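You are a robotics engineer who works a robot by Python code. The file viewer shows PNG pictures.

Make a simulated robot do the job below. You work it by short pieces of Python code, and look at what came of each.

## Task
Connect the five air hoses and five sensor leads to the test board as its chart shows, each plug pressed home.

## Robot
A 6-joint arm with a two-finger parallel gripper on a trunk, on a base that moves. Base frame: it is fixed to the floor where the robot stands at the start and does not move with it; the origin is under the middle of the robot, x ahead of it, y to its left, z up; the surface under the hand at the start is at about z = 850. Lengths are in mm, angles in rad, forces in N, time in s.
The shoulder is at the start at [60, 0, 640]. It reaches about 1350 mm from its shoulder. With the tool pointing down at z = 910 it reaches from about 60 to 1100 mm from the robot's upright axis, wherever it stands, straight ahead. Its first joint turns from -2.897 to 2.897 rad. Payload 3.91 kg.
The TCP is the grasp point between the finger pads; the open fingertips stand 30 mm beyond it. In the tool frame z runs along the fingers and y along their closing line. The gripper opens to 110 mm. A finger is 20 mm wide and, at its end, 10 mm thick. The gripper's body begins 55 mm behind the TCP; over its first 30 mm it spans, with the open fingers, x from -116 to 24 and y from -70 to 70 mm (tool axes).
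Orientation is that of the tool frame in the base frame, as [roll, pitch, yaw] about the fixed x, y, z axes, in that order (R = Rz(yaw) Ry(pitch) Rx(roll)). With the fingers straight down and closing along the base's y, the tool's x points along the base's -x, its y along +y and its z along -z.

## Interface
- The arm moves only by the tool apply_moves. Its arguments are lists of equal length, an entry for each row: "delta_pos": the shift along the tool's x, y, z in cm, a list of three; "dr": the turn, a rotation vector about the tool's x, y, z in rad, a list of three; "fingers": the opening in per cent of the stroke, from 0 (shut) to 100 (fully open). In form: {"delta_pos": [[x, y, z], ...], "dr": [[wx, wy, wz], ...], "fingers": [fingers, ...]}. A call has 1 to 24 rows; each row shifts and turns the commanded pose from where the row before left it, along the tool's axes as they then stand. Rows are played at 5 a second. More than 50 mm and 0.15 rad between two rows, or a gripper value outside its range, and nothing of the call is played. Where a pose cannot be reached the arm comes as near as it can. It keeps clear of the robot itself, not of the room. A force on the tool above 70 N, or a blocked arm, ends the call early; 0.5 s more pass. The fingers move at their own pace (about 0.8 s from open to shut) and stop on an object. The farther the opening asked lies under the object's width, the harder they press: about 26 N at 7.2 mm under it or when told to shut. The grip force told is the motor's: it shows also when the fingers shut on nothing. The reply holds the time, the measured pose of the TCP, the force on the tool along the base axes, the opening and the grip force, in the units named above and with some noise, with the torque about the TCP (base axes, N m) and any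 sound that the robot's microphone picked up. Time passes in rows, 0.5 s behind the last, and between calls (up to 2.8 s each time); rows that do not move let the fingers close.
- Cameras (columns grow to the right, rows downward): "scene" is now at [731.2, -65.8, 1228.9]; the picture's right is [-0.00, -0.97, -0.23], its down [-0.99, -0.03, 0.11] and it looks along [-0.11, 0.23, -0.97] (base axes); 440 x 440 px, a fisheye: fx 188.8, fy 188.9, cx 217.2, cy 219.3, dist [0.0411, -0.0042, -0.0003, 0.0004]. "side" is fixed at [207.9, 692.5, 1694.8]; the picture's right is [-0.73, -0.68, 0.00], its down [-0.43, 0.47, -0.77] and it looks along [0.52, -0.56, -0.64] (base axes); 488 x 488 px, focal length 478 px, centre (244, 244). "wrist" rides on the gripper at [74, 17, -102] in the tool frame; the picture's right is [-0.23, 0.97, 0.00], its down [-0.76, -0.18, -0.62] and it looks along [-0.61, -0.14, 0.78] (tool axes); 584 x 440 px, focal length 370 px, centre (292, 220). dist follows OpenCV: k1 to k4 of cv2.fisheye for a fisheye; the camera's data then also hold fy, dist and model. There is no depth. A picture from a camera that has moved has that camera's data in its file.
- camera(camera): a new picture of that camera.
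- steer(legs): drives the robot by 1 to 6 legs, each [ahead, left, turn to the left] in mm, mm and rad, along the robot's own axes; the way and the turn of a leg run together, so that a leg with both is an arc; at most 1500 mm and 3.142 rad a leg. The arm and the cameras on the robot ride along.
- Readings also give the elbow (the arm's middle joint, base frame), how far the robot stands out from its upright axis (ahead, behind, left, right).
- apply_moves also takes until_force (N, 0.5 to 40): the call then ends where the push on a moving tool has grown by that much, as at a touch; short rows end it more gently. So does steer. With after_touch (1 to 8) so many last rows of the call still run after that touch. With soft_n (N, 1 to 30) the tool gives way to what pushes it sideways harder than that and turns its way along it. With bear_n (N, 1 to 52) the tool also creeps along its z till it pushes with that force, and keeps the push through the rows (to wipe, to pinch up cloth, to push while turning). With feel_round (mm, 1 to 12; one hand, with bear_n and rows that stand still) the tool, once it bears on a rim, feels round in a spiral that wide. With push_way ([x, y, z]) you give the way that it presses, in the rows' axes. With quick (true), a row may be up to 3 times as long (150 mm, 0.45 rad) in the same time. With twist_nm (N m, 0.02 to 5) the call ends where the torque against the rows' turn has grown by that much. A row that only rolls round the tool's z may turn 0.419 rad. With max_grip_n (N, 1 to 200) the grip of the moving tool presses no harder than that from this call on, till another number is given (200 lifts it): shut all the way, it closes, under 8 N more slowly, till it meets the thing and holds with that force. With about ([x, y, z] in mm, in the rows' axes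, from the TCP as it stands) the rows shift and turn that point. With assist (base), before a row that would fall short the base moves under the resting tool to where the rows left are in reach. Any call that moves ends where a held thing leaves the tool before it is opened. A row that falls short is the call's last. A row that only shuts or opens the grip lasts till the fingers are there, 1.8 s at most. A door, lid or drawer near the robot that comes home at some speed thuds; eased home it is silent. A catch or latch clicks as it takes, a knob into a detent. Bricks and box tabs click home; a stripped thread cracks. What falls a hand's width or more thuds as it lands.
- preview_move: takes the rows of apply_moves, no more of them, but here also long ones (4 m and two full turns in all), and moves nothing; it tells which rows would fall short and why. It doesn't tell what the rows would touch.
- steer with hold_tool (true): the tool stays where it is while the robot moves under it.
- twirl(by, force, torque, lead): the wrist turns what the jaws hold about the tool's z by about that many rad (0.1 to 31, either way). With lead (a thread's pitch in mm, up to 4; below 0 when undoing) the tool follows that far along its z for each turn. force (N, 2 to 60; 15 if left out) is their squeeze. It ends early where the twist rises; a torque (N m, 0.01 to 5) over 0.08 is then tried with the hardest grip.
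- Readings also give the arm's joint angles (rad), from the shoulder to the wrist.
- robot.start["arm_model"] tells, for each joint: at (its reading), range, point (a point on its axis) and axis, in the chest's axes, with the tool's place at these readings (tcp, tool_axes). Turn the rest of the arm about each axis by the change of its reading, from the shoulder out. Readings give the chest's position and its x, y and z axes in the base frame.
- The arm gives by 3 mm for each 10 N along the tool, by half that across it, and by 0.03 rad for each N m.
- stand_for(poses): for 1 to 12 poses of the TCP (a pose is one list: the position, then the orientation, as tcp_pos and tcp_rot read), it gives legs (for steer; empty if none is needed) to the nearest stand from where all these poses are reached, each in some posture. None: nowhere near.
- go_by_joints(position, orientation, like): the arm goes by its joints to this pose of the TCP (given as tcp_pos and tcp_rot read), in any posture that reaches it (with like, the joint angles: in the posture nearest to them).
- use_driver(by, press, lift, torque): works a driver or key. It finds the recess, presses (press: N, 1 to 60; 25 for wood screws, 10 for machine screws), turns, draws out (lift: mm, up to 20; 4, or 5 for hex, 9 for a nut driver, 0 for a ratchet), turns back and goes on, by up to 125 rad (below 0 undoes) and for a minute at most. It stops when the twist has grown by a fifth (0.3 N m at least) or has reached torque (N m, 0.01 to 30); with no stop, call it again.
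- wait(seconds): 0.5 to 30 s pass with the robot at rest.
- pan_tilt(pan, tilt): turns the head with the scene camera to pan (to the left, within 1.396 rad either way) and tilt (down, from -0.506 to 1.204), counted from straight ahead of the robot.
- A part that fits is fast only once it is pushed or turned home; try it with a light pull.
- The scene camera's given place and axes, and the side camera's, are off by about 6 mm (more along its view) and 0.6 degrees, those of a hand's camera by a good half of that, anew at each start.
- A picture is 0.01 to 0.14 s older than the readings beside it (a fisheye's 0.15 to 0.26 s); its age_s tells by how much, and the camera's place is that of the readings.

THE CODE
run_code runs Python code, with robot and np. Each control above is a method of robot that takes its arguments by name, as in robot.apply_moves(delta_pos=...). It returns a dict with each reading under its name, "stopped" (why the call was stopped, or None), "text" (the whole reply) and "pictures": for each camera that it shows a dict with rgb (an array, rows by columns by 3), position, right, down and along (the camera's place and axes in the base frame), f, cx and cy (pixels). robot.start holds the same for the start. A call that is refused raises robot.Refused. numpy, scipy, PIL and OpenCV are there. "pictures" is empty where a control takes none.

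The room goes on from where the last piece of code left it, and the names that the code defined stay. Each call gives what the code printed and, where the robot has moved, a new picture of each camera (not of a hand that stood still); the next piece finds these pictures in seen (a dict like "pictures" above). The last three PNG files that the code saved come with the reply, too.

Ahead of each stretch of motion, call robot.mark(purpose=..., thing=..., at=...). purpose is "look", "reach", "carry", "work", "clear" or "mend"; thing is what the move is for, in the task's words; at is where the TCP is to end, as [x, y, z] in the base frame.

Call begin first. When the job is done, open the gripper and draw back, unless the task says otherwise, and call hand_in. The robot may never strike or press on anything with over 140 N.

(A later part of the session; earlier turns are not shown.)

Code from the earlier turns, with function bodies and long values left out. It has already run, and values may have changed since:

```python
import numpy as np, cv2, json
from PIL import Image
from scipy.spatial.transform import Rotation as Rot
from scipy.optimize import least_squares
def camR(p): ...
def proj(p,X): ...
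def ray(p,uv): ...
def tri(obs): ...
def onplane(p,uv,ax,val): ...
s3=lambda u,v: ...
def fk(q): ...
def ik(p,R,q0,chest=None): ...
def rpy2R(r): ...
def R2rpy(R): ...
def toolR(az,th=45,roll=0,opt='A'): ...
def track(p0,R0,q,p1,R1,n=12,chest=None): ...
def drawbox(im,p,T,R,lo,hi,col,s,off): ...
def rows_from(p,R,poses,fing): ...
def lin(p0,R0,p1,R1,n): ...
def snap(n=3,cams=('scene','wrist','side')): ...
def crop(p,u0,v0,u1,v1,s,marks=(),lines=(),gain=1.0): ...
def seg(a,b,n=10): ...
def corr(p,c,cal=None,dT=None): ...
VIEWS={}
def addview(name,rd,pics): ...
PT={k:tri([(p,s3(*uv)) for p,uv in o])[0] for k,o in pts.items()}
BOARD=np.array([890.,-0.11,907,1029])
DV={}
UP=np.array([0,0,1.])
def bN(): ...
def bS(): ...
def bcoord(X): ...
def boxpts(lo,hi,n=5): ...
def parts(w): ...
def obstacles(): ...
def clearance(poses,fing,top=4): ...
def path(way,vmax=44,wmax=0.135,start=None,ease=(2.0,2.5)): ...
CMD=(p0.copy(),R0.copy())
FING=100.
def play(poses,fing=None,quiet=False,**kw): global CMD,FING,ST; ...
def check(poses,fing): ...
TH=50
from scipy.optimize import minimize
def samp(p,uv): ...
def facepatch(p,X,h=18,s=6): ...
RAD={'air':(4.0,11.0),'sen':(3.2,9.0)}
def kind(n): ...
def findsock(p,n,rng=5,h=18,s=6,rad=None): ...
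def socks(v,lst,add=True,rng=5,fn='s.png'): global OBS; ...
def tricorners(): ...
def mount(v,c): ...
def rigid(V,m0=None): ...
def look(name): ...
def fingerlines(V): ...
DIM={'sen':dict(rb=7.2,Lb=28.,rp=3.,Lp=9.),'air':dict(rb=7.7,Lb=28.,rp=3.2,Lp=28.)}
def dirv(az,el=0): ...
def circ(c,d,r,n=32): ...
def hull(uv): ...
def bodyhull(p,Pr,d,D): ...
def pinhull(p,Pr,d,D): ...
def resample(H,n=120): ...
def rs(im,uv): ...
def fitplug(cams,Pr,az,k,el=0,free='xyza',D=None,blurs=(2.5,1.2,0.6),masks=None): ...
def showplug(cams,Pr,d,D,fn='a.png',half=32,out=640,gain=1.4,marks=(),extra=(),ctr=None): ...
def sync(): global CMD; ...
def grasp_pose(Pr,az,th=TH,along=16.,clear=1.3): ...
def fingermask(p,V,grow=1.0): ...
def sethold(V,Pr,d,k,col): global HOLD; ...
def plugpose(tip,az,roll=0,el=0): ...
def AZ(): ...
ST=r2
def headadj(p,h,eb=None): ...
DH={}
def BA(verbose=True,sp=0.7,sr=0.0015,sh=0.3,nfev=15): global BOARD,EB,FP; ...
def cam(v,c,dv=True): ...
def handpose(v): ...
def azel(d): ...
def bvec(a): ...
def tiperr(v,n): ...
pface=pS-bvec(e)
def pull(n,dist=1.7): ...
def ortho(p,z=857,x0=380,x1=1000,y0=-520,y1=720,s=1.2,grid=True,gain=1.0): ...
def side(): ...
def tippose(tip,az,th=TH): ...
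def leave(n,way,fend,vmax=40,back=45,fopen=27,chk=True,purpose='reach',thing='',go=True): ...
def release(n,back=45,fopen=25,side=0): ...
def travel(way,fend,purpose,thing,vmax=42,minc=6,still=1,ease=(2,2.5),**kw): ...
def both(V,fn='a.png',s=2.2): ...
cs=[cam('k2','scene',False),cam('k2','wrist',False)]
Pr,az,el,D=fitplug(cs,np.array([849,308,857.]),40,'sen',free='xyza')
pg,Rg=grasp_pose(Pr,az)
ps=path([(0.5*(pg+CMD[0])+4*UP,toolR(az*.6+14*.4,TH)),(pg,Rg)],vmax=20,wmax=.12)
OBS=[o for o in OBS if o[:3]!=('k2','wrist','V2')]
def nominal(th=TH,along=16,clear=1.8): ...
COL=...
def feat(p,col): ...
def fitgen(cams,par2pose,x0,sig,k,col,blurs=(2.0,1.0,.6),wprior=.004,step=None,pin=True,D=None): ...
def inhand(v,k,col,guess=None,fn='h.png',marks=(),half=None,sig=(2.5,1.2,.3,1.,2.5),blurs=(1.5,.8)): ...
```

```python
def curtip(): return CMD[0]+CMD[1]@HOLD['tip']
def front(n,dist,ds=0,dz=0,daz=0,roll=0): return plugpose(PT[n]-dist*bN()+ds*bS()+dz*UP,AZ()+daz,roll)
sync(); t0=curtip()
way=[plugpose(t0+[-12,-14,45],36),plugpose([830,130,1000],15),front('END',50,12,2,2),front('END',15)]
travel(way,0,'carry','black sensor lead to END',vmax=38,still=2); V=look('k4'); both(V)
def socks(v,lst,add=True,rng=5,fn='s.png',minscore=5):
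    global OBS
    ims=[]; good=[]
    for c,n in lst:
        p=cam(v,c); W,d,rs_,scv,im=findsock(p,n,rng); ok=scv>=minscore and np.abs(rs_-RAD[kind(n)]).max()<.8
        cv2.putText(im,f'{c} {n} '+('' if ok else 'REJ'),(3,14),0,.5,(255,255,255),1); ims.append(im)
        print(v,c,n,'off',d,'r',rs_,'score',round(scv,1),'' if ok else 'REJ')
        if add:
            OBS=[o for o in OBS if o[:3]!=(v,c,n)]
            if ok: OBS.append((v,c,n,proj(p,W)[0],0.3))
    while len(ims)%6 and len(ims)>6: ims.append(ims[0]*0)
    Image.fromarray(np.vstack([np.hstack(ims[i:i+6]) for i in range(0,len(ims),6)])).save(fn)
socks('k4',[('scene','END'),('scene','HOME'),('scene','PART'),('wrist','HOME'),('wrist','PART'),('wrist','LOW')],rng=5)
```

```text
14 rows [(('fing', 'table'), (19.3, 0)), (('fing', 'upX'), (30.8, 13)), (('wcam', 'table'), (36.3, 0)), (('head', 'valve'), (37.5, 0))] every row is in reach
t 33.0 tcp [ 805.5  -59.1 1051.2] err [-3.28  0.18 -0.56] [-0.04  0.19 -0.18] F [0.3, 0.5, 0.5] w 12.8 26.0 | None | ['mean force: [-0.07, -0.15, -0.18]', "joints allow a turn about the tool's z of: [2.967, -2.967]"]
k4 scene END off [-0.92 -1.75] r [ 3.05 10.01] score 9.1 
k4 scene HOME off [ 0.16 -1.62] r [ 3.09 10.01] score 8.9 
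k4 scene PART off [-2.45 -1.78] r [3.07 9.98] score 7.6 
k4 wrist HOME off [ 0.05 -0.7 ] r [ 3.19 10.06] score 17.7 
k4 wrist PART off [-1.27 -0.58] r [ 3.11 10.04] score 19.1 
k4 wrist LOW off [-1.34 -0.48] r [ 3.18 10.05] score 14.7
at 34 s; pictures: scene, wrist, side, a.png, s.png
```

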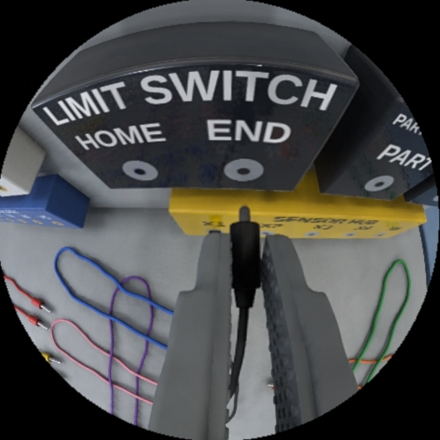

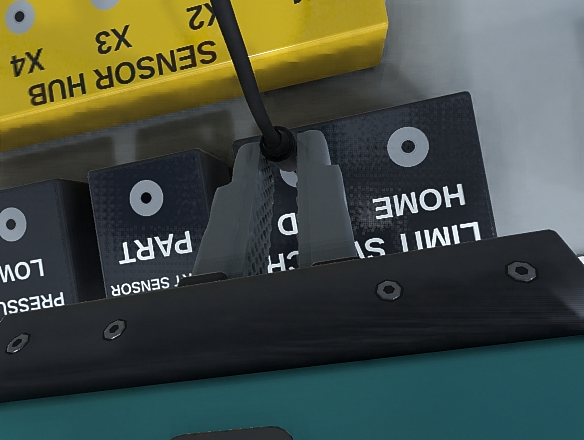

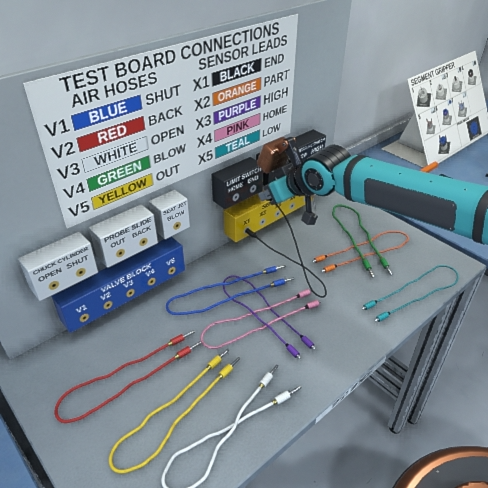

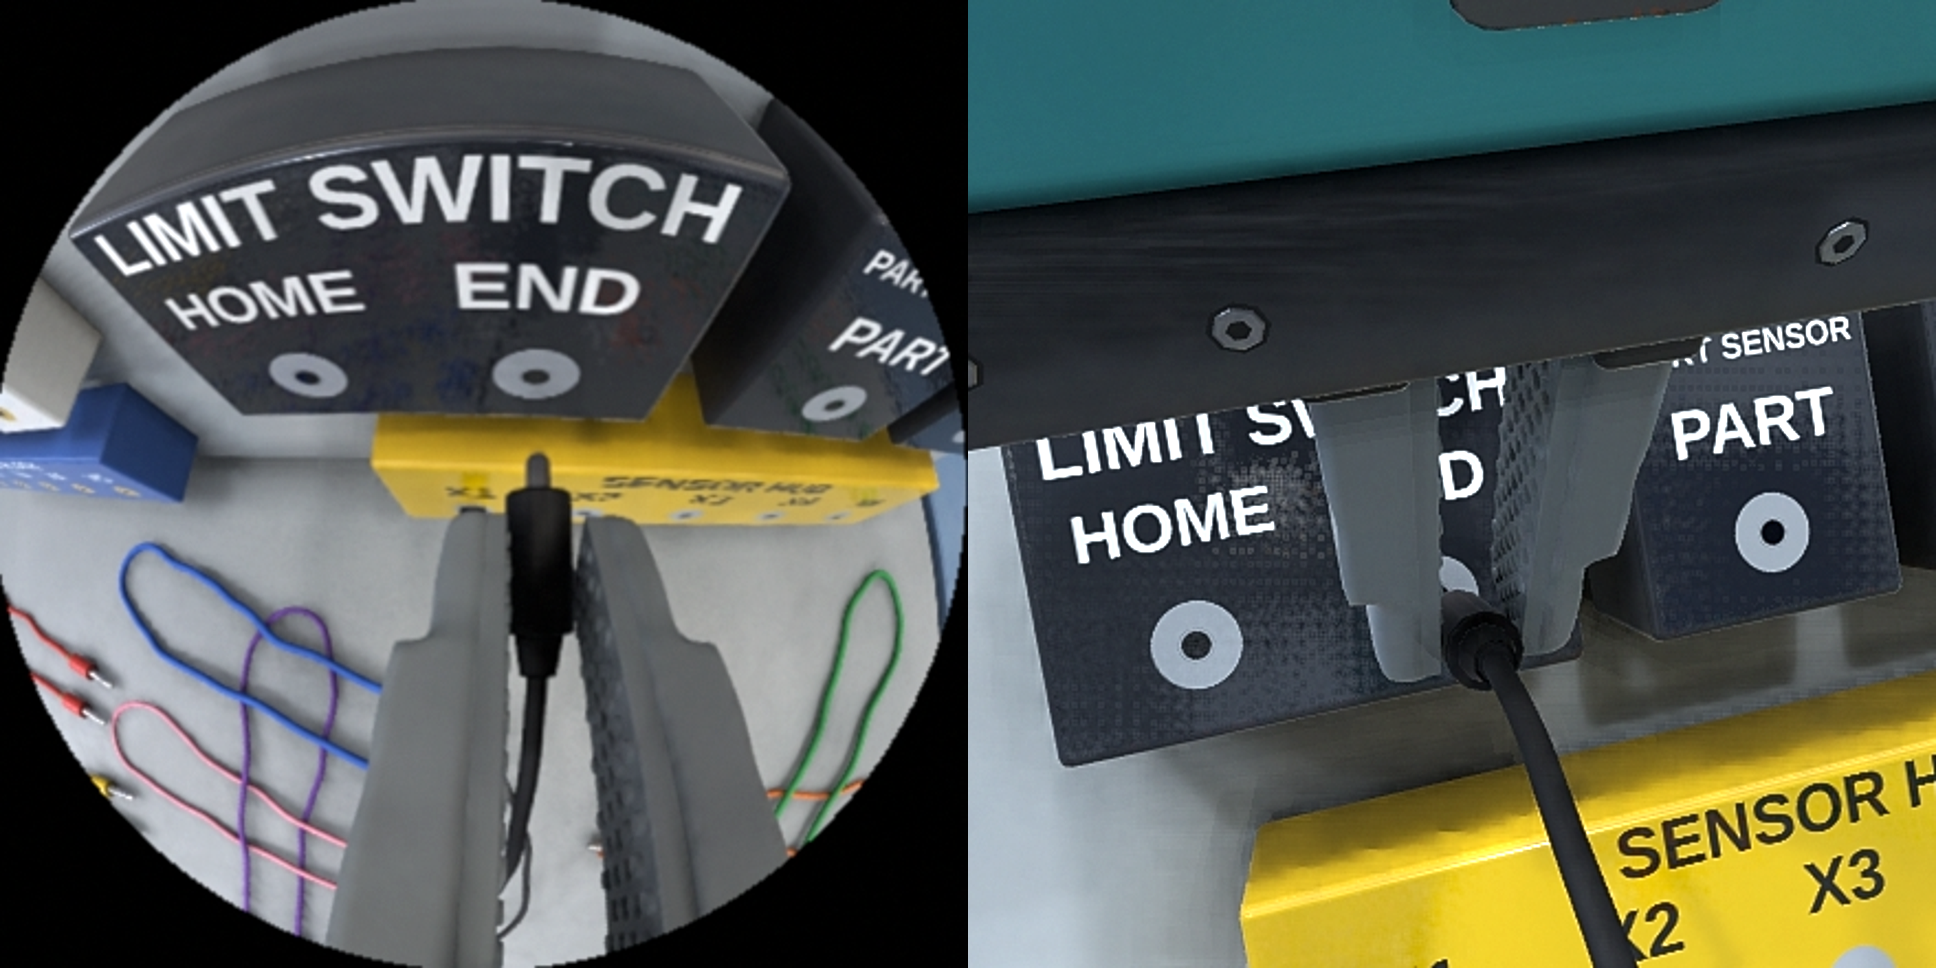

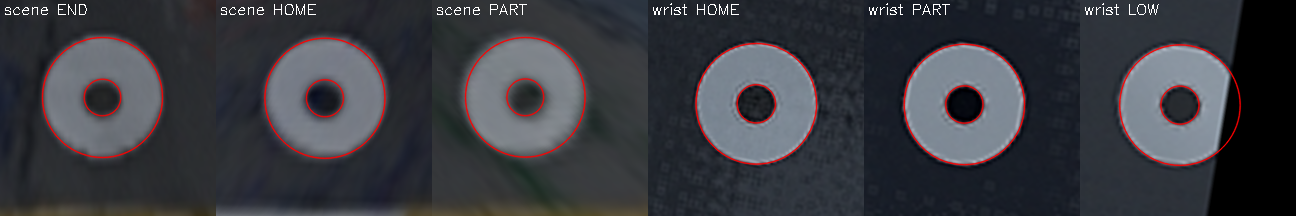

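```python
import time
RAD['sen']=(3.12,10.05); RAD['air']=(3.55,10.05)
socks('k4',[('wrist','X4')],rng=4)
t=time.time(); d=BA(False,nfev=8); print(time.time()-t,BOARD,DV['k4'],DH['k4'],d['k4','scene'].round(1).tolist(),d['k4','wrist'].round(1).tolist())
print(inhand('k4','sen','black',marks=[PT['END']],half=42)); print(tiperr('k4','END'))
```

```text
k4 wrist X4 off [-1.61 -0.53] r [3.14 9.97] score 13.0 
7.740652799606323 [ 876.1    -0.11  909.62 1029.49] [-0.63 -0.29 -0.33 -0.    0.   -0.  ] [-0.05 -0.19 -0.05] [[0.0, 0.0], [0.1, -0.0], [0.0, 0.0]] [[0.1, -0.0], [-0.0, -0.1], [0.1, -0.1], [-0.1, 0.1]]
change fwd,up,side,yaw,pitch [-0.38  0.14  0.12  0.59 -0.08] score 2.71
hold rear [11.7   0.04 20.82] tilt 50.3 yaw 0.6
(array([ 813.25,  -60.32, 1028.53]), (np.float64(-5.672224948117484), np.float64(-0.27700865290645715)))
[-19.36  -0.31  -1.14]
at 34 s; pictures: s.png, h.png
```

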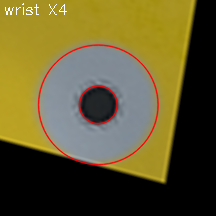

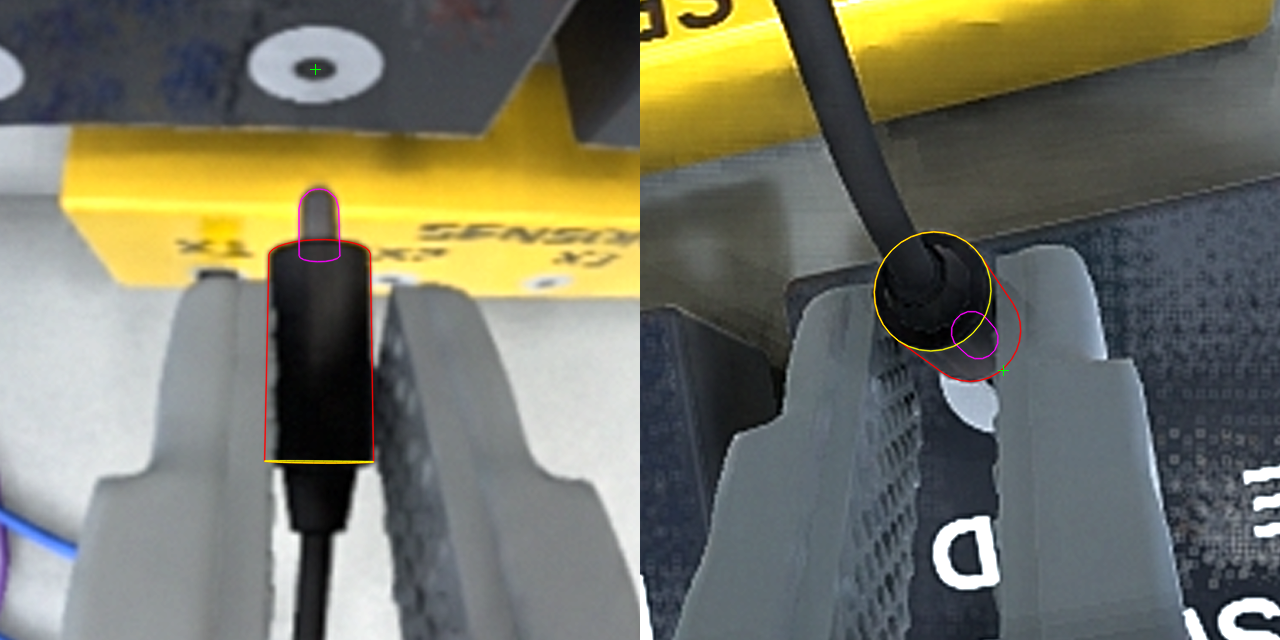

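```python
def seat(V,fn='a.png'):
    Image.fromarray(np.hstack([crop(V['pics']['scene'],170,150,330,330,4,gain=1.5),crop(V['pics']['wrist'],200,70,360,250,4,gain=1.6)[::-1,::-1]])).save(fn)
def insert(v,n,force=14,extra=5.5,rot=True):
    global pface
    e=tiperr(v,n); sync(); pS,RS=CMD; D=DIM[HOLD['k']]; Lp=D['Lp']; H=handpose(v)
    a=H['R']@HOLD['d']; w=np.cross(a,bN())*rot; Rn=Rot.from_rotvec(w).as_matrix()@RS; tipT=HOLD['r']+HOLD['d']*(D['Lb']+Lp)
    tS=pS+RS@tipT; tF=tS-bvec(e); P=lambda t,R:(t-R@tipT,R); Rh=Rot.from_rotvec(w/2).as_matrix()@RS
    st=4.5 if HOLD['k']=='air' else 3.2
    al=np.r_[np.arange(min(-4,e[0]+12),-1,4.),np.arange(-1,Lp-1,st),np.arange(Lp,Lp+extra+.1,2.)]
    ps=[P(tS+bvec([3,-e[1]*.55,-e[2]*.55]),Rh),P(tS+bvec([7.5,-e[1],-e[2]]),Rn)]+[P(tF+bN()*x,Rn) for x in al]
    pface=P(tF,Rn)[0]; print('err',e,'turn',np.degrees(w),len(ps),'rows')
    robot.mark(purpose='work',thing=f"{HOLD['col']} plug into {n}",at=(pface+Lp*bN()).tolist())
    r=play(ps,0,until_force=force); dep=(bcoord(r['tcp_pos'])-bcoord(pface))[0]; print('depth',dep,'of',Lp)
    return r,dep
r,dep=insert('k4','END')
if 'snap' in r['text']: pull('END')
V=look('k5'); seat(V)
```

```text
err [-19.36  -0.31  -1.14] turn [-0.03 -0.28 -0.67] 10 rows
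t 37.2 tcp [ 836.3  -61.8 1051.8] err [-1.84  0.08 -0.33] [0.03 0.28 0.04] F [-2.1, 0.7, -0.6] w 12.8 25.8 | stopped in row 10: the force on the tool changed by as much as was asked; the commanded pose now lies on the row's line, as far along as the tool got | ["joints allow a turn about the tool's z of: [2.793, -3.142]", 'heard: snap', "stopped in row 10: the force on the tool changed by as much as was asked; the commanded pose now lies on the row's line, as far along as the tool got"]
depth [11.66 -0.12 -0.33] of 9.5
t 37.9 tcp [ 836.   -61.8 1051.5] err [ 1.39 -0.19 -0.3 ] [ 0.05 -0.58  0.03] F [-0.3, 0.5, 1.5] w 12.8 26.1 | None | ['mean force: [-0.6, 0.15, 0.27]', "joints allow a turn about the tool's z of: [2.793, -3.142]"]
pull: moved [-0.3  -0.03 -0.3 ] force along n -0.6
at 38 s; pictures: scene, wrist, side, a.png
```

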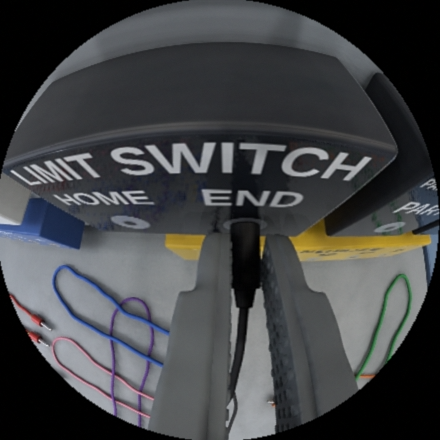

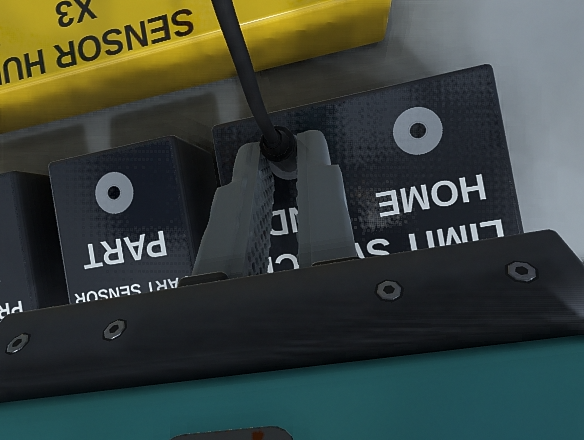

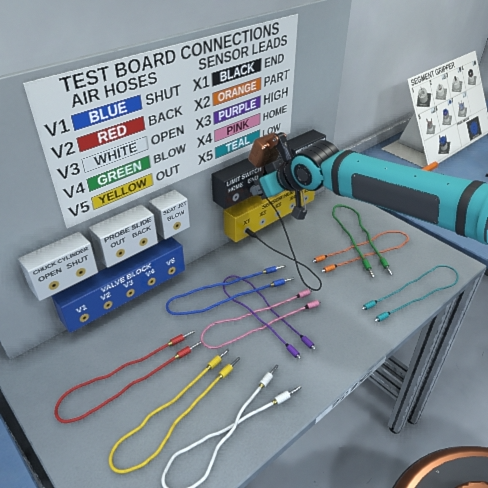

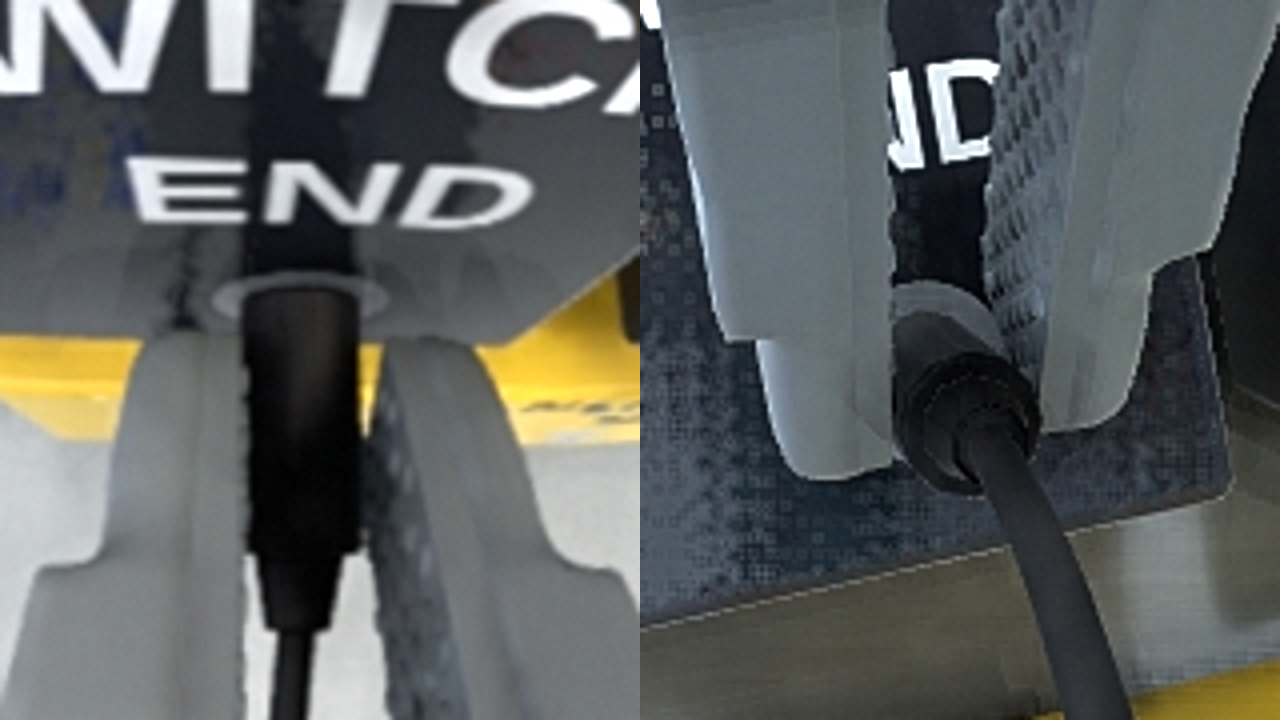

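```python
def local(v,lst,rng=4,fn='s.png',verbose=True):
    "pose of the hand in this view from sockets (calibration fixed)"
    import io,contextlib
    for it in range(2):
        with contextlib.redirect_stdout(io.StringIO()): socks(v,lst,rng=rng if it==0 else 1.5,fn=fn)
        ob=[o for o in OBS if o[0]==v]; V=VIEWS[v]
        def f(x):
            res=[x[:3]/1.2,x[3:6]/.0015,x[6:]/.3]
            for _,c,n,uv,s in ob:
                p=corr(V['pics'][c],c,None,(V['p'],x[:6]))
                if c=='scene': p=headadj(p,x[6:])
                res.append((proj(p,PT[n])[0]-uv)/s)
            return np.concatenate(res)
        s=least_squares(f,np.zeros(9),x_scale=[1]*3+[.001]*3+[1]*3,loss='soft_l1',f_scale=2); DV[v]=s.x[:6]; DH[v]=s.x[6:]
    if verbose: print('local',v,[(o[1][0],o[2]) for o in ob],'dv',DV[v][:3],np.degrees(DV[v][3:]),'dh',DH[v],'res px',(s.fun[9:]*.3).round(1).tolist())
def pull(n,f=4.5):
    sync(); pS,RS=CMD; F0=np.array(ST['ft_force'])@bN()
    robot.mark(purpose='work',thing=f'light pull on the plug in {n}',at=(pS-1*bN()).tolist())
    r=play([(pS-a*bN(),RS) for a in (1,2,3,3.8,4.6,5.4)],0,until_force=f)
    print('pull: moved',(bcoord(r['tcp_pos'])-bcoord(pS))[0],'force along n',round(F0,1),'->',(np.array(r['ft_force'])@bN()).round(1)); return r
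local('k5',[('scene','HOME'),('scene','PART'),('wrist','HOME'),('wrist','PART')])
inhand('k5','sen','black',marks=[PT['END']]); print(tiperr('k5','END'))
r=pull('END',3.5)
```

```text
local k5 [('s', 'HOME'), ('w', 'HOME'), ('w', 'PART')] dv [-2.69  0.06 -0.11] [-0.05  0.01  0.  ] dh [-0.01 -0.11 -0.06] res px [0.1, 0.0, 0.1, -0.1, -0.0, 0.1]
change fwd,up,side,yaw,pitch [0.04 0.1  0.14 0.88 0.48] score 2.11
hold rear [11.65  0.02 20.83] tilt 49.8 yaw 0.9
[9.44 0.25 0.17]
t 38.8 tcp [ 835.9  -61.8 1051.4] err [ 5.27 -0.6  -0.1 ] [0.01 0.06 0.06] F [-0.6, 0.3, 1.8] w 12.8 26.2 | stopped in row 2: the force on the tool changed by as much as was asked; the commanded pose now lies on the row's line, as far along as the tool got | ["joints allow a turn about the tool's z of: [2.793, -3.142]", "stopped in row 2: the force on the tool changed by as much as was asked; the commanded pose now lies on the row's line, as far along as the tool got"]
pull: moved [-0.1  -0.01 -0.1 ] force along n -0.4 -> -0.6
at 39 s; pictures: scene, wrist, side, s.png, h.png
```

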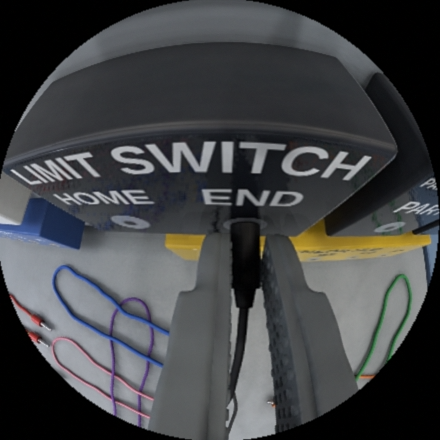

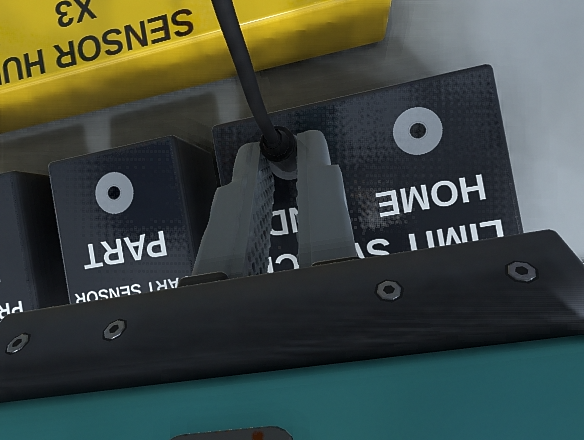

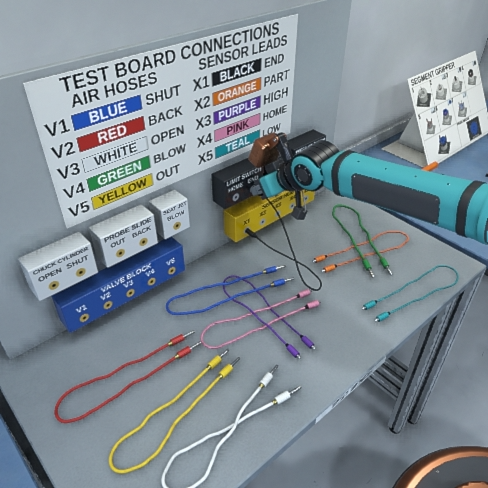

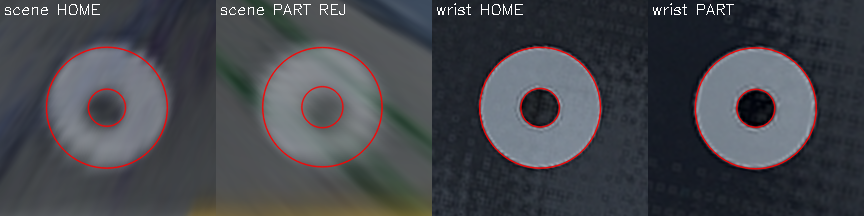

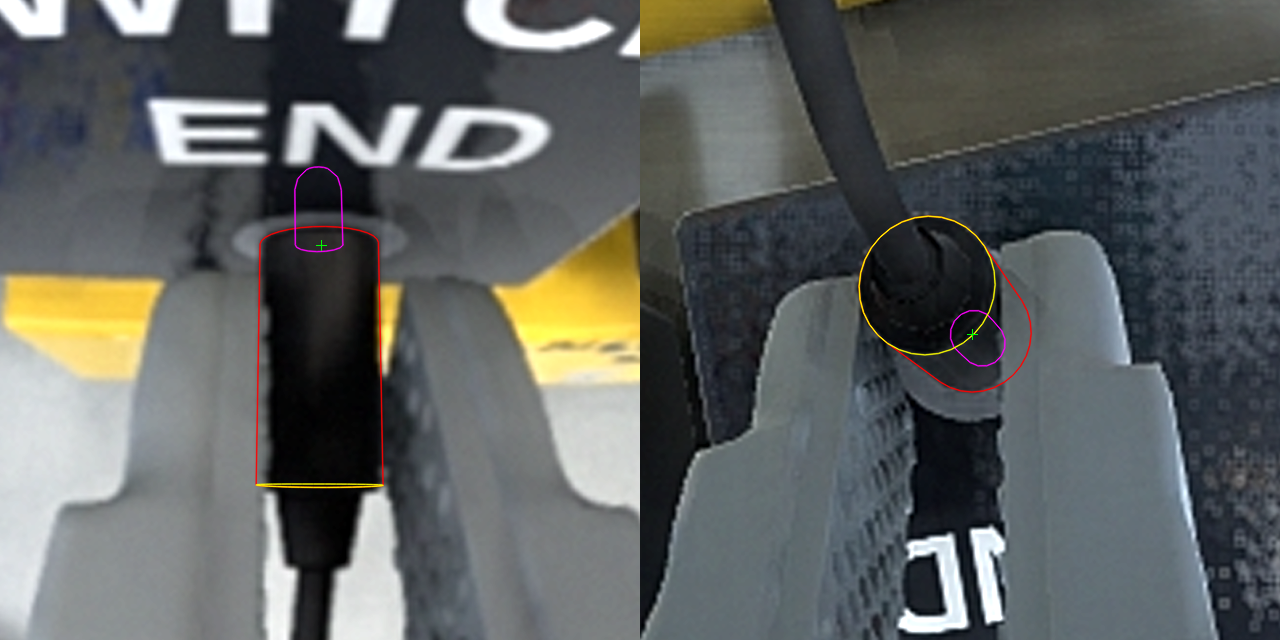

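```python
pw=robot.camera(camera='wrist')['pictures']['wrist']; Rm=rpy2R(ST['tcp_rot']); pm=np.array(ST['tcp_pos'])
print('given wrist minus rigid',pw['position']-(pm+Rm@np.array([74,17.5,-102.5])))
def ontable(cams,Pr,az,k,col,fn='a.png',sig=(6,6,.6,12,1.5),blurs=(3,1.5,.7),show=True):
    x0=np.array([Pr[0],Pr[1],857.,az,0]); L=DIM[k]['Lb']/2; x0[:2]+=dirv(az)[:2]*L
    pp=lambda x:(x[:3]-L*dirv(x[3],x[4]),dirv(x[3],x[4]))
    x,s=fitgen(cams,pp,x0,sig,k,col,blurs,step=(1.5,1.5,.5,4,1)); P,d=pp(x); print(col,'rear',P,'az,el',x[3:],'score',round(s,2))
    if show: showplug(cams,P,d,DIM[k],fn,half=36 if k=='sen' else 48,gain=1.5 if col in('black','purple','blue') else 1.1)
    return P,x[3]
cs=[cam('b1','scene'),cam('b1','wrist'),cam('k2','wrist')]
for rb,Lb in ((6.8,27),(7,27),(7.2,27.5),(7.5,28)):
    DIM['air'].update(rb=rb,Lb=Lb); print(rb,Lb); P,az=ontable(cs,(776,312),-98,'air','red',show=False)
DIM['air'].update(rb=6.9,Lb=27); P,az=ontable(cs,(776,312),-98,'air','red')
```

```text
given wrist minus rigid [-0.78  1.83 -0.44]
6.8 27
red rear [773.94 315.64 856.12] az,el [-99.98   2.87] score 3.82
7 27
red rear [774.11 315.5  856.25] az,el [-100.87    1.69] score 3.97
7.2 27.5
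red rear [774.26 315.37 856.45] az,el [-101.41    0.83] score 3.99
7.5 28
red rear [774.99 316.   857.07] az,el [-102.49   -0.99] score 3.7
red rear [773.98 315.56 856.13] az,el [-100.38    2.31] score 3.9
at 39 s; pictures: a.png
```

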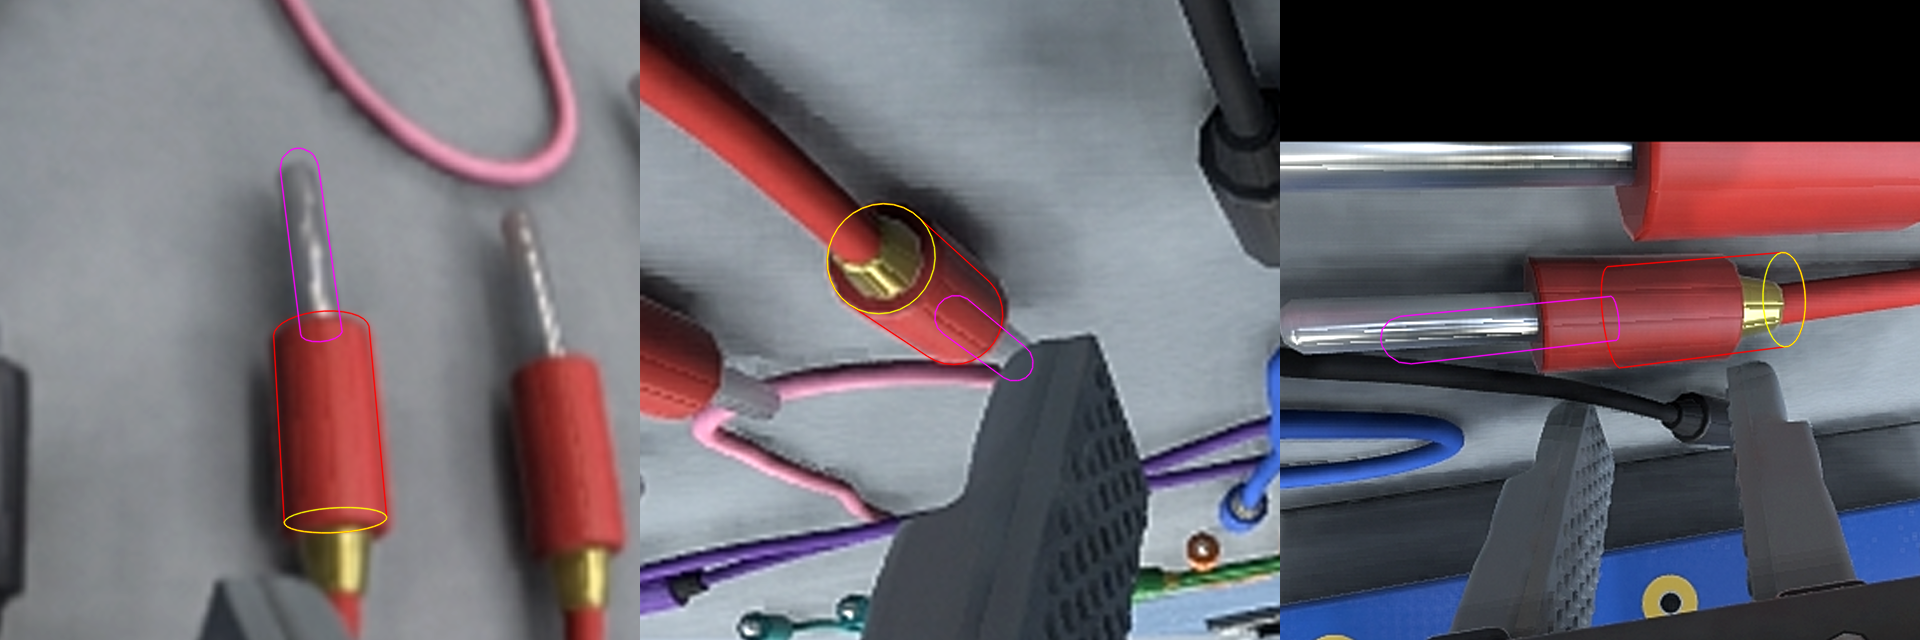

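```python
DIM['air']=dict(rb=7.0,Lb=27.,rp=3.3,Lp=29.)
def pregrasp(Pr,az,th=TH,up=30,back=15):
    p,R=grasp_pose(np.array([Pr[0],Pr[1],857.]),az,th); return p+up*UP-back*dirv(az),R
release('END')
pre=pregrasp((772,304),-98)
travel([tippose([770,130,1010],-45),(pre[0]+[-3,-10,30],toolR(-92,TH)),pre],28,'reach','red air hose, first plug',still=2); V=look('r1'); both(V)
cs=[cam('r1','scene'),cam('r1','wrist')]; Pr,az=ontable(cs,(772,304),-98,'air','red','b.png')
```

```text
t 40.6 tcp [ 794.2  -56.3 1079.9] err [-1.24  0.76 -0.1 ] [0. 0. 0.] F [-0.3, -0.2, -0.8] w 27.9 0.0 | None | ["joints allow a turn about the tool's z of: [2.793, -3.142]"]
14 rows [(('fing', 'END'), (27.8, 0)), (('fing', 'table'), (31.3, 13)), (('wcam', 'table'), (48.6, 13)), (('fing', 'upX'), (50.4, 0))] every row is in reach
t 45.0 tcp [773.6 325.7 908.6] err [-1.46 -0.07  0.36] [ 0.08  0.27 -0.51] F [-0.3, -0.8, -0.1] w 30.9 0.0 | None | ['mean force: [0.19, -0.16, -0.19]', "joints allow a turn about the tool's z of: [0.175, -4.712]"]
red rear [770.44 302.71 855.67] az,el [-103.02    1.93] score 3.83
at 45 s; pictures: scene, wrist, side, a.png, b.png
```

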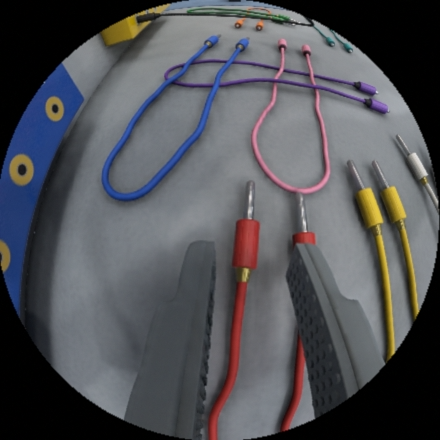

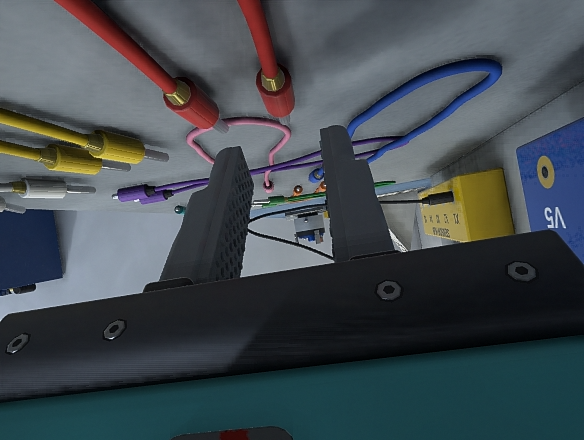

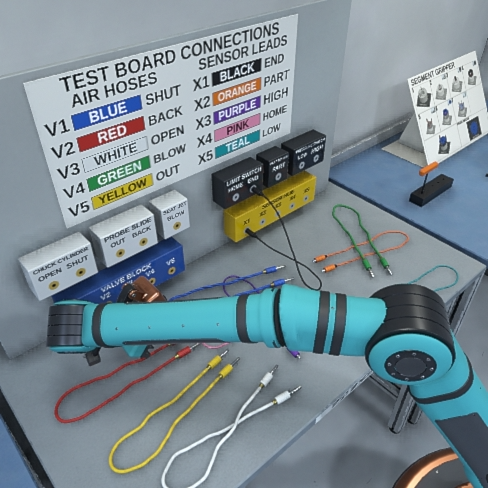

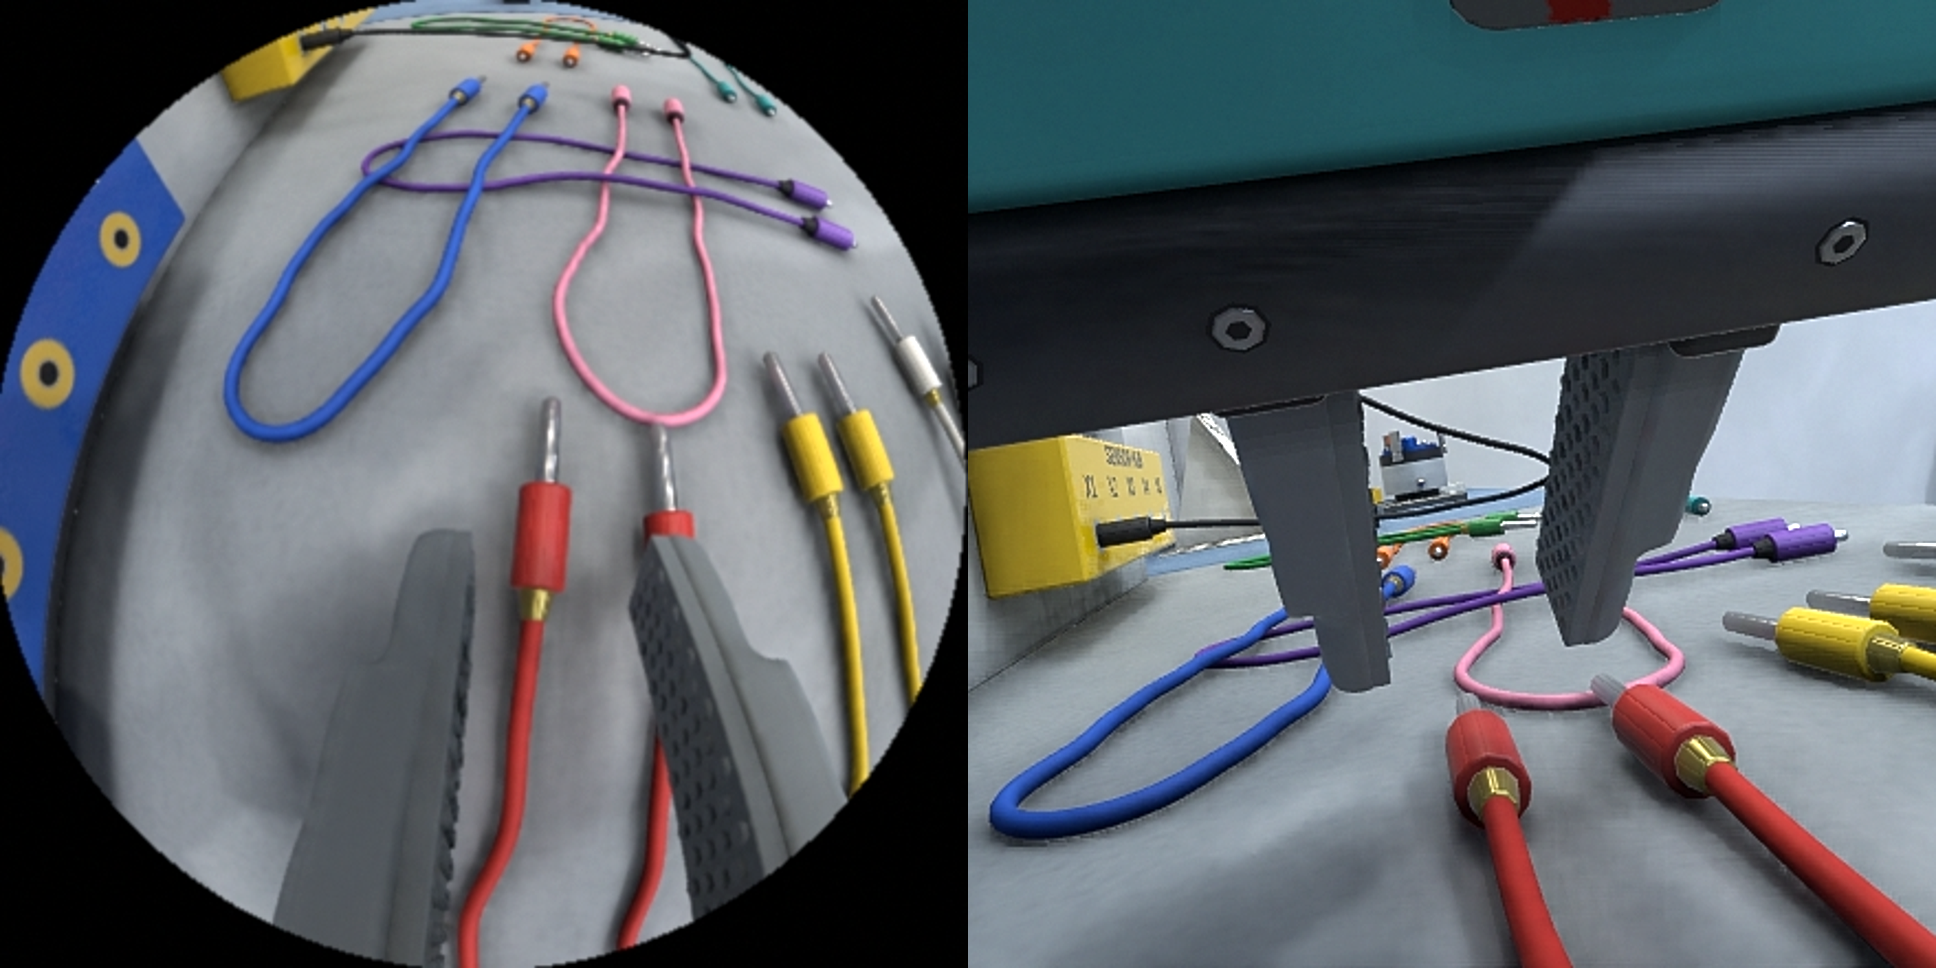

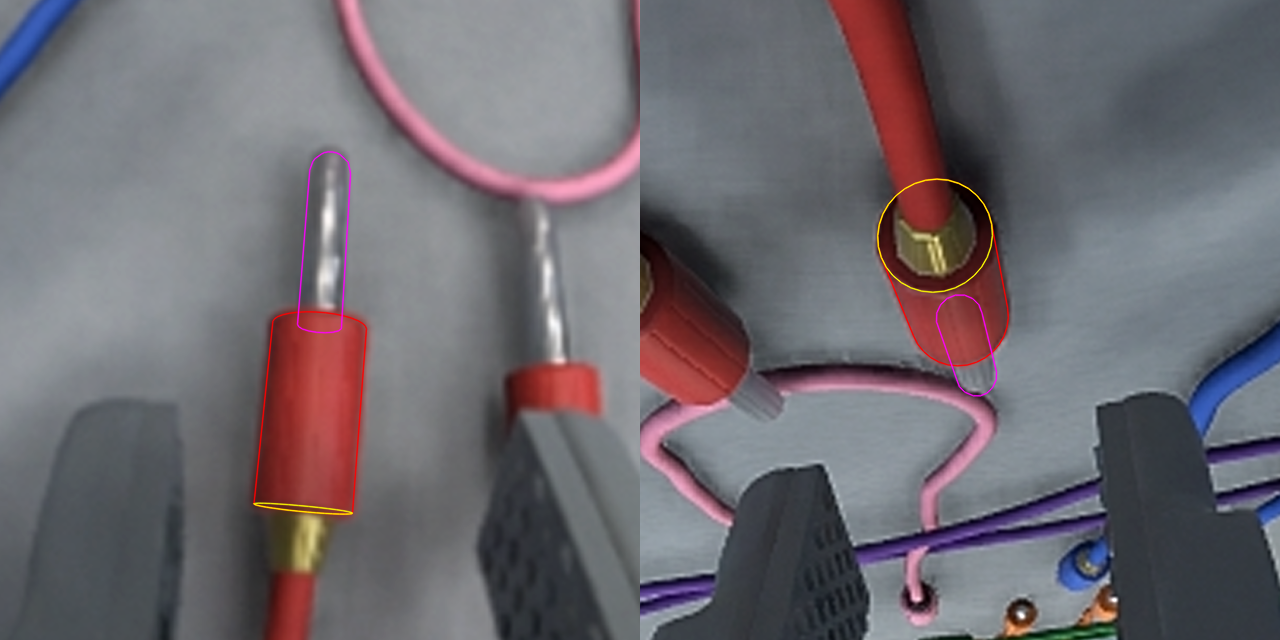

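```python
def ontable(cams,Pr,az,k,col,fn='a.png',sig=(6,6,1.5,12,1.5),blurs=(3,1.5,.7),show=True):
    x0=np.array([Pr[0],Pr[1],857. if len(Pr)<3 else Pr[2],az,0]); L=DIM[k]['Lb']/2; x0[:2]+=dirv(az)[:2]*L
    pp=lambda x:(x[:3]-L*dirv(x[3],x[4]),dirv(x[3],x[4]))
    x,s=fitgen(cams,pp,x0,sig,k,col,blurs,step=(1.5,1.5,.5,4,1)); P,d=pp(x); print(col,'rear',P,'mid z',x[2].round(2),'az,el',x[3:],'score',round(s,2))
    if show: showplug(cams,P,d,DIM[k],fn,half=36 if k=='sen' else 48,gain=1.5 if col in('black','purple','blue') else 1.1)
    return np.array([P[0],P[1],x[2]]),x[3]
def grab(Pr,az,k,col,name,th=TH,along=16.,dz=None,fopen=None):
    pg,Rg=grasp_pose(Pr,az,th,along); pg=pg+UP*(np.clip(.7*(Pr[2]-856.9),-1,20) if dz is None else dz); sync()
    ps=path([(pg+9*UP-2*dirv(az),Rg),(pg,Rg)],vmax=14); print(clearance(ps,FING,3))
    robot.mark(purpose='reach',thing=f"{col} {'air hose' if k=='air' else 'sensor lead'} plug",at=pg.tolist())
    r=play(ps+[ps[-1]]*4,[fopen or FING]*len(ps)+[0]*4); look(name)
    print(inhand(name,k,col,guess=nominal(th,along))); sync(); return r
grab(np.array([770.44,302.71,856.1]),-103,'air','red','r2')
def rearpose(rear,az,roll=0,el=0):
    D=DIM[HOLD['k']]; return plugpose(np.array(rear,float)+(D['Lb']+D['Lp'])*dirv(az,el),az,roll,el)
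def currear(): return CMD[0]+CMD[1]@HOLD['r']
```

```text
[(('fing', 'table'), (0.7, 3)), (('wcam', 'table'), (18.1, 3)), (('body', 'table'), (44.7, 3))]
t 47.2 tcp [773.5 309.9 877.3] err [ 1.49  0.39 -0.38] [ 0.23 -0.19  0.33] F [0.2, 0.0, 0.6] w 13.5 26.4 | None | ['mean force: [-0.13, 0.04, 0.79]', "joints allow a turn about the tool's z of: [0.175, -4.887]"]
change fwd,up,side,yaw,pitch [-1.62  1.45 -0.27 -0.05  0.69] score 2.12
hold rear [12.25 -0.27 17.27] tilt 49.3 yaw -0.0
(array([772.13, 304.81, 856.79]), (np.float64(-102.71357941162219), np.float64(0.42078786593601136)))
at 47 s; pictures: scene, wrist, side, h.png
```

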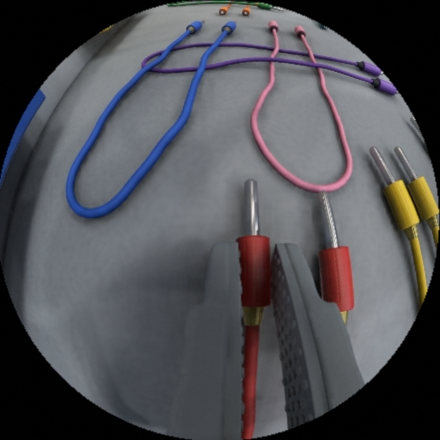

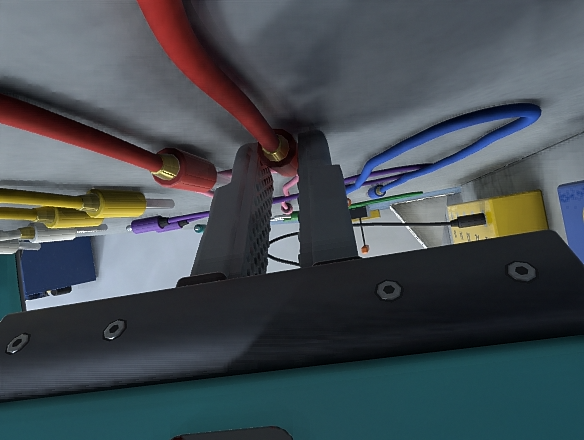

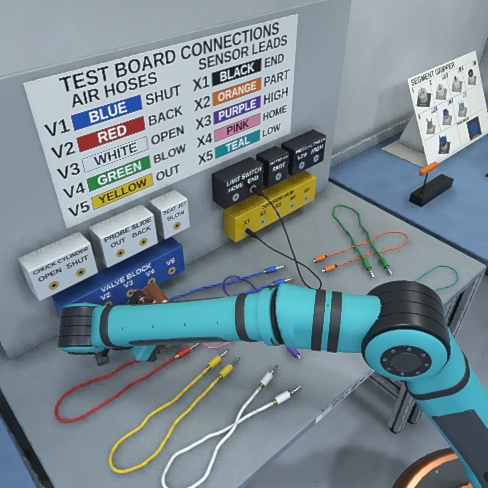

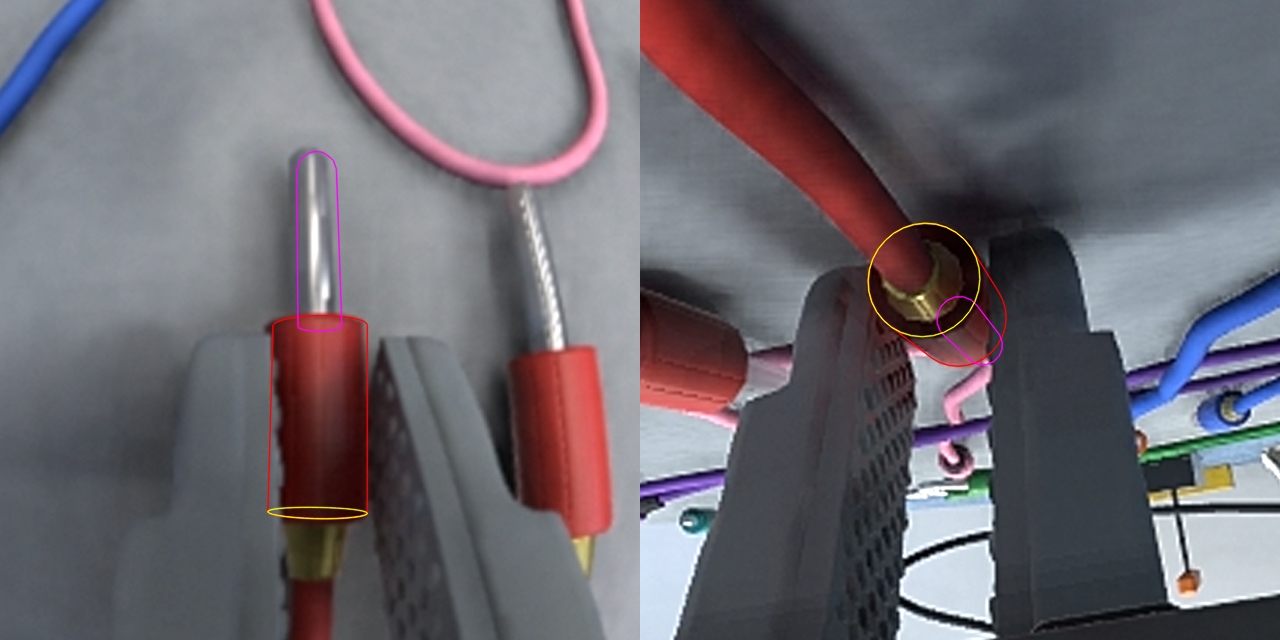

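```python
def fmask(p,H,w):
    m=np.ones(p['rgb'].shape[:2],'f4'); pts_=boxpts((-10,w/2-.2,-40),(10,w/2+11,30.3),6)@H['R'].T+H['p']
    big=np.zeros((m.shape[0]*4,m.shape[1]*4),'u1'); cv2.fillConvexPoly(big,(hull(proj(p,pts_))*4).astype('i4'),255)
    return 1-cv2.resize(big,m.shape[::-1],interpolation=cv2.INTER_AREA).astype('f4')/255
def fitgen(cams,par2pose,x0,sig,k,col,blurs=(2.0,1.0,.6),wprior=.004,step=None,pin=True,D=None,masks=None,dims=None):
    D0=D or DIM[k]; x0=np.array(x0,float); x=x0.copy(); sig=np.array(sig,float); F=[feat(p,col) for p in cams]; G=[np.sqrt(p['rgb'].astype('f4')) for p in cams]
    step=np.minimum(sig,1.5) if step is None else np.array(step); masks=masks or [np.ones(f.shape,'f4') for f in F]
    for bl in blurs:
        Fs=[cv2.GaussianBlur(f,(0,0),bl) for f in F]; Gs=[cv2.GaussianBlur(g,(0,0),bl) for g in G]; dl=max(.7,bl*.6)
        def sc(y):
            Pr,d=par2pose(y); t=0; D=dims(y) if dims else D0
            for p,f,g,m in zip(cams,Fs,Gs,masks):
                H=bodyhull(p,Pr,d,D); P,N,L=resample(H); a=rs(f,P-dl*N)-rs(f,P+dl*N); w=rs(m,P).clip(0,1)
                u=np.linalg.norm(rs(g,P+dl*N)-rs(g,P-dl*N),axis=1)
                t+=((np.sign(a)*np.abs(a)**.8+.35*u**.8)*w).mean()
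                if pin and p.get('model')=='fisheye':
                    P,N,L=resample(pinhull(p,Pr,d,D),80); fr=proj(p,Pr+d*(D['Lb']+3.5))[0]; ax=proj(p,Pr+d*(D['Lb']+D['Lp']))[0]-fr
                    t+=.35*((np.linalg.norm(rs(g,P+dl*N)-rs(g,P-dl*N),axis=1)**.8)*np.clip((P-fr)@ax/np.linalg.norm(ax),0,1)).mean()
            return -t+wprior*(((y-x0)/sig)**2).sum()
        for rep in range(2):
            o=minimize(sc,x,method='Nelder-Mead',options=dict(initial_simplex=x+np.r_[np.zeros((1,len(x))),np.diag(step*max(bl*.7,.5))*(-1)**rep],xatol=.02,fatol=1e-4)); x=o.x
    return x,-o.fun
for v,P_,a_,col in (('r1',(770.4,302.7,856),-103,'red'),('b1',(774,315.6,857),-100,'red'),('r1',(666,296,856),-91,'yellow')):
    cs=[cam(v,'scene'),cam(v,'wrist')]
    x,s=fitgen(cs,lambda x:(x[:3],dirv(x[3],x[4])),[*P_,a_,0,7.2,27.5],(6,6,2,10,1,1,2),'air',col,step=(1.5,1.5,.5,3,1,.3,.7),dims=lambda y:dict(DIM['air'],rb=y[5],Lb=y[6])); print(v,col,x,round(s,2))
    showplug(cs,x[:3],dirv(x[3],x[4]),dict(DIM['air'],rb=x[5],Lb=x[6]),f'{v}{col}.png',half=42,gain=1.2)
```

```text
r1 red [ 770.53  302.72  855.97 -103.22    0.37    7.24   27.45] 4.74
b1 red [ 774.06  315.15  856.28 -100.11    2.16    7.21   25.75] 4.16
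r1 yellow [664.58 289.47 856.21 -90.46  -0.53   7.43  28.14] 4.01
at 47 s; pictures: r1red.png, b1red.png, r1yellow.png
```

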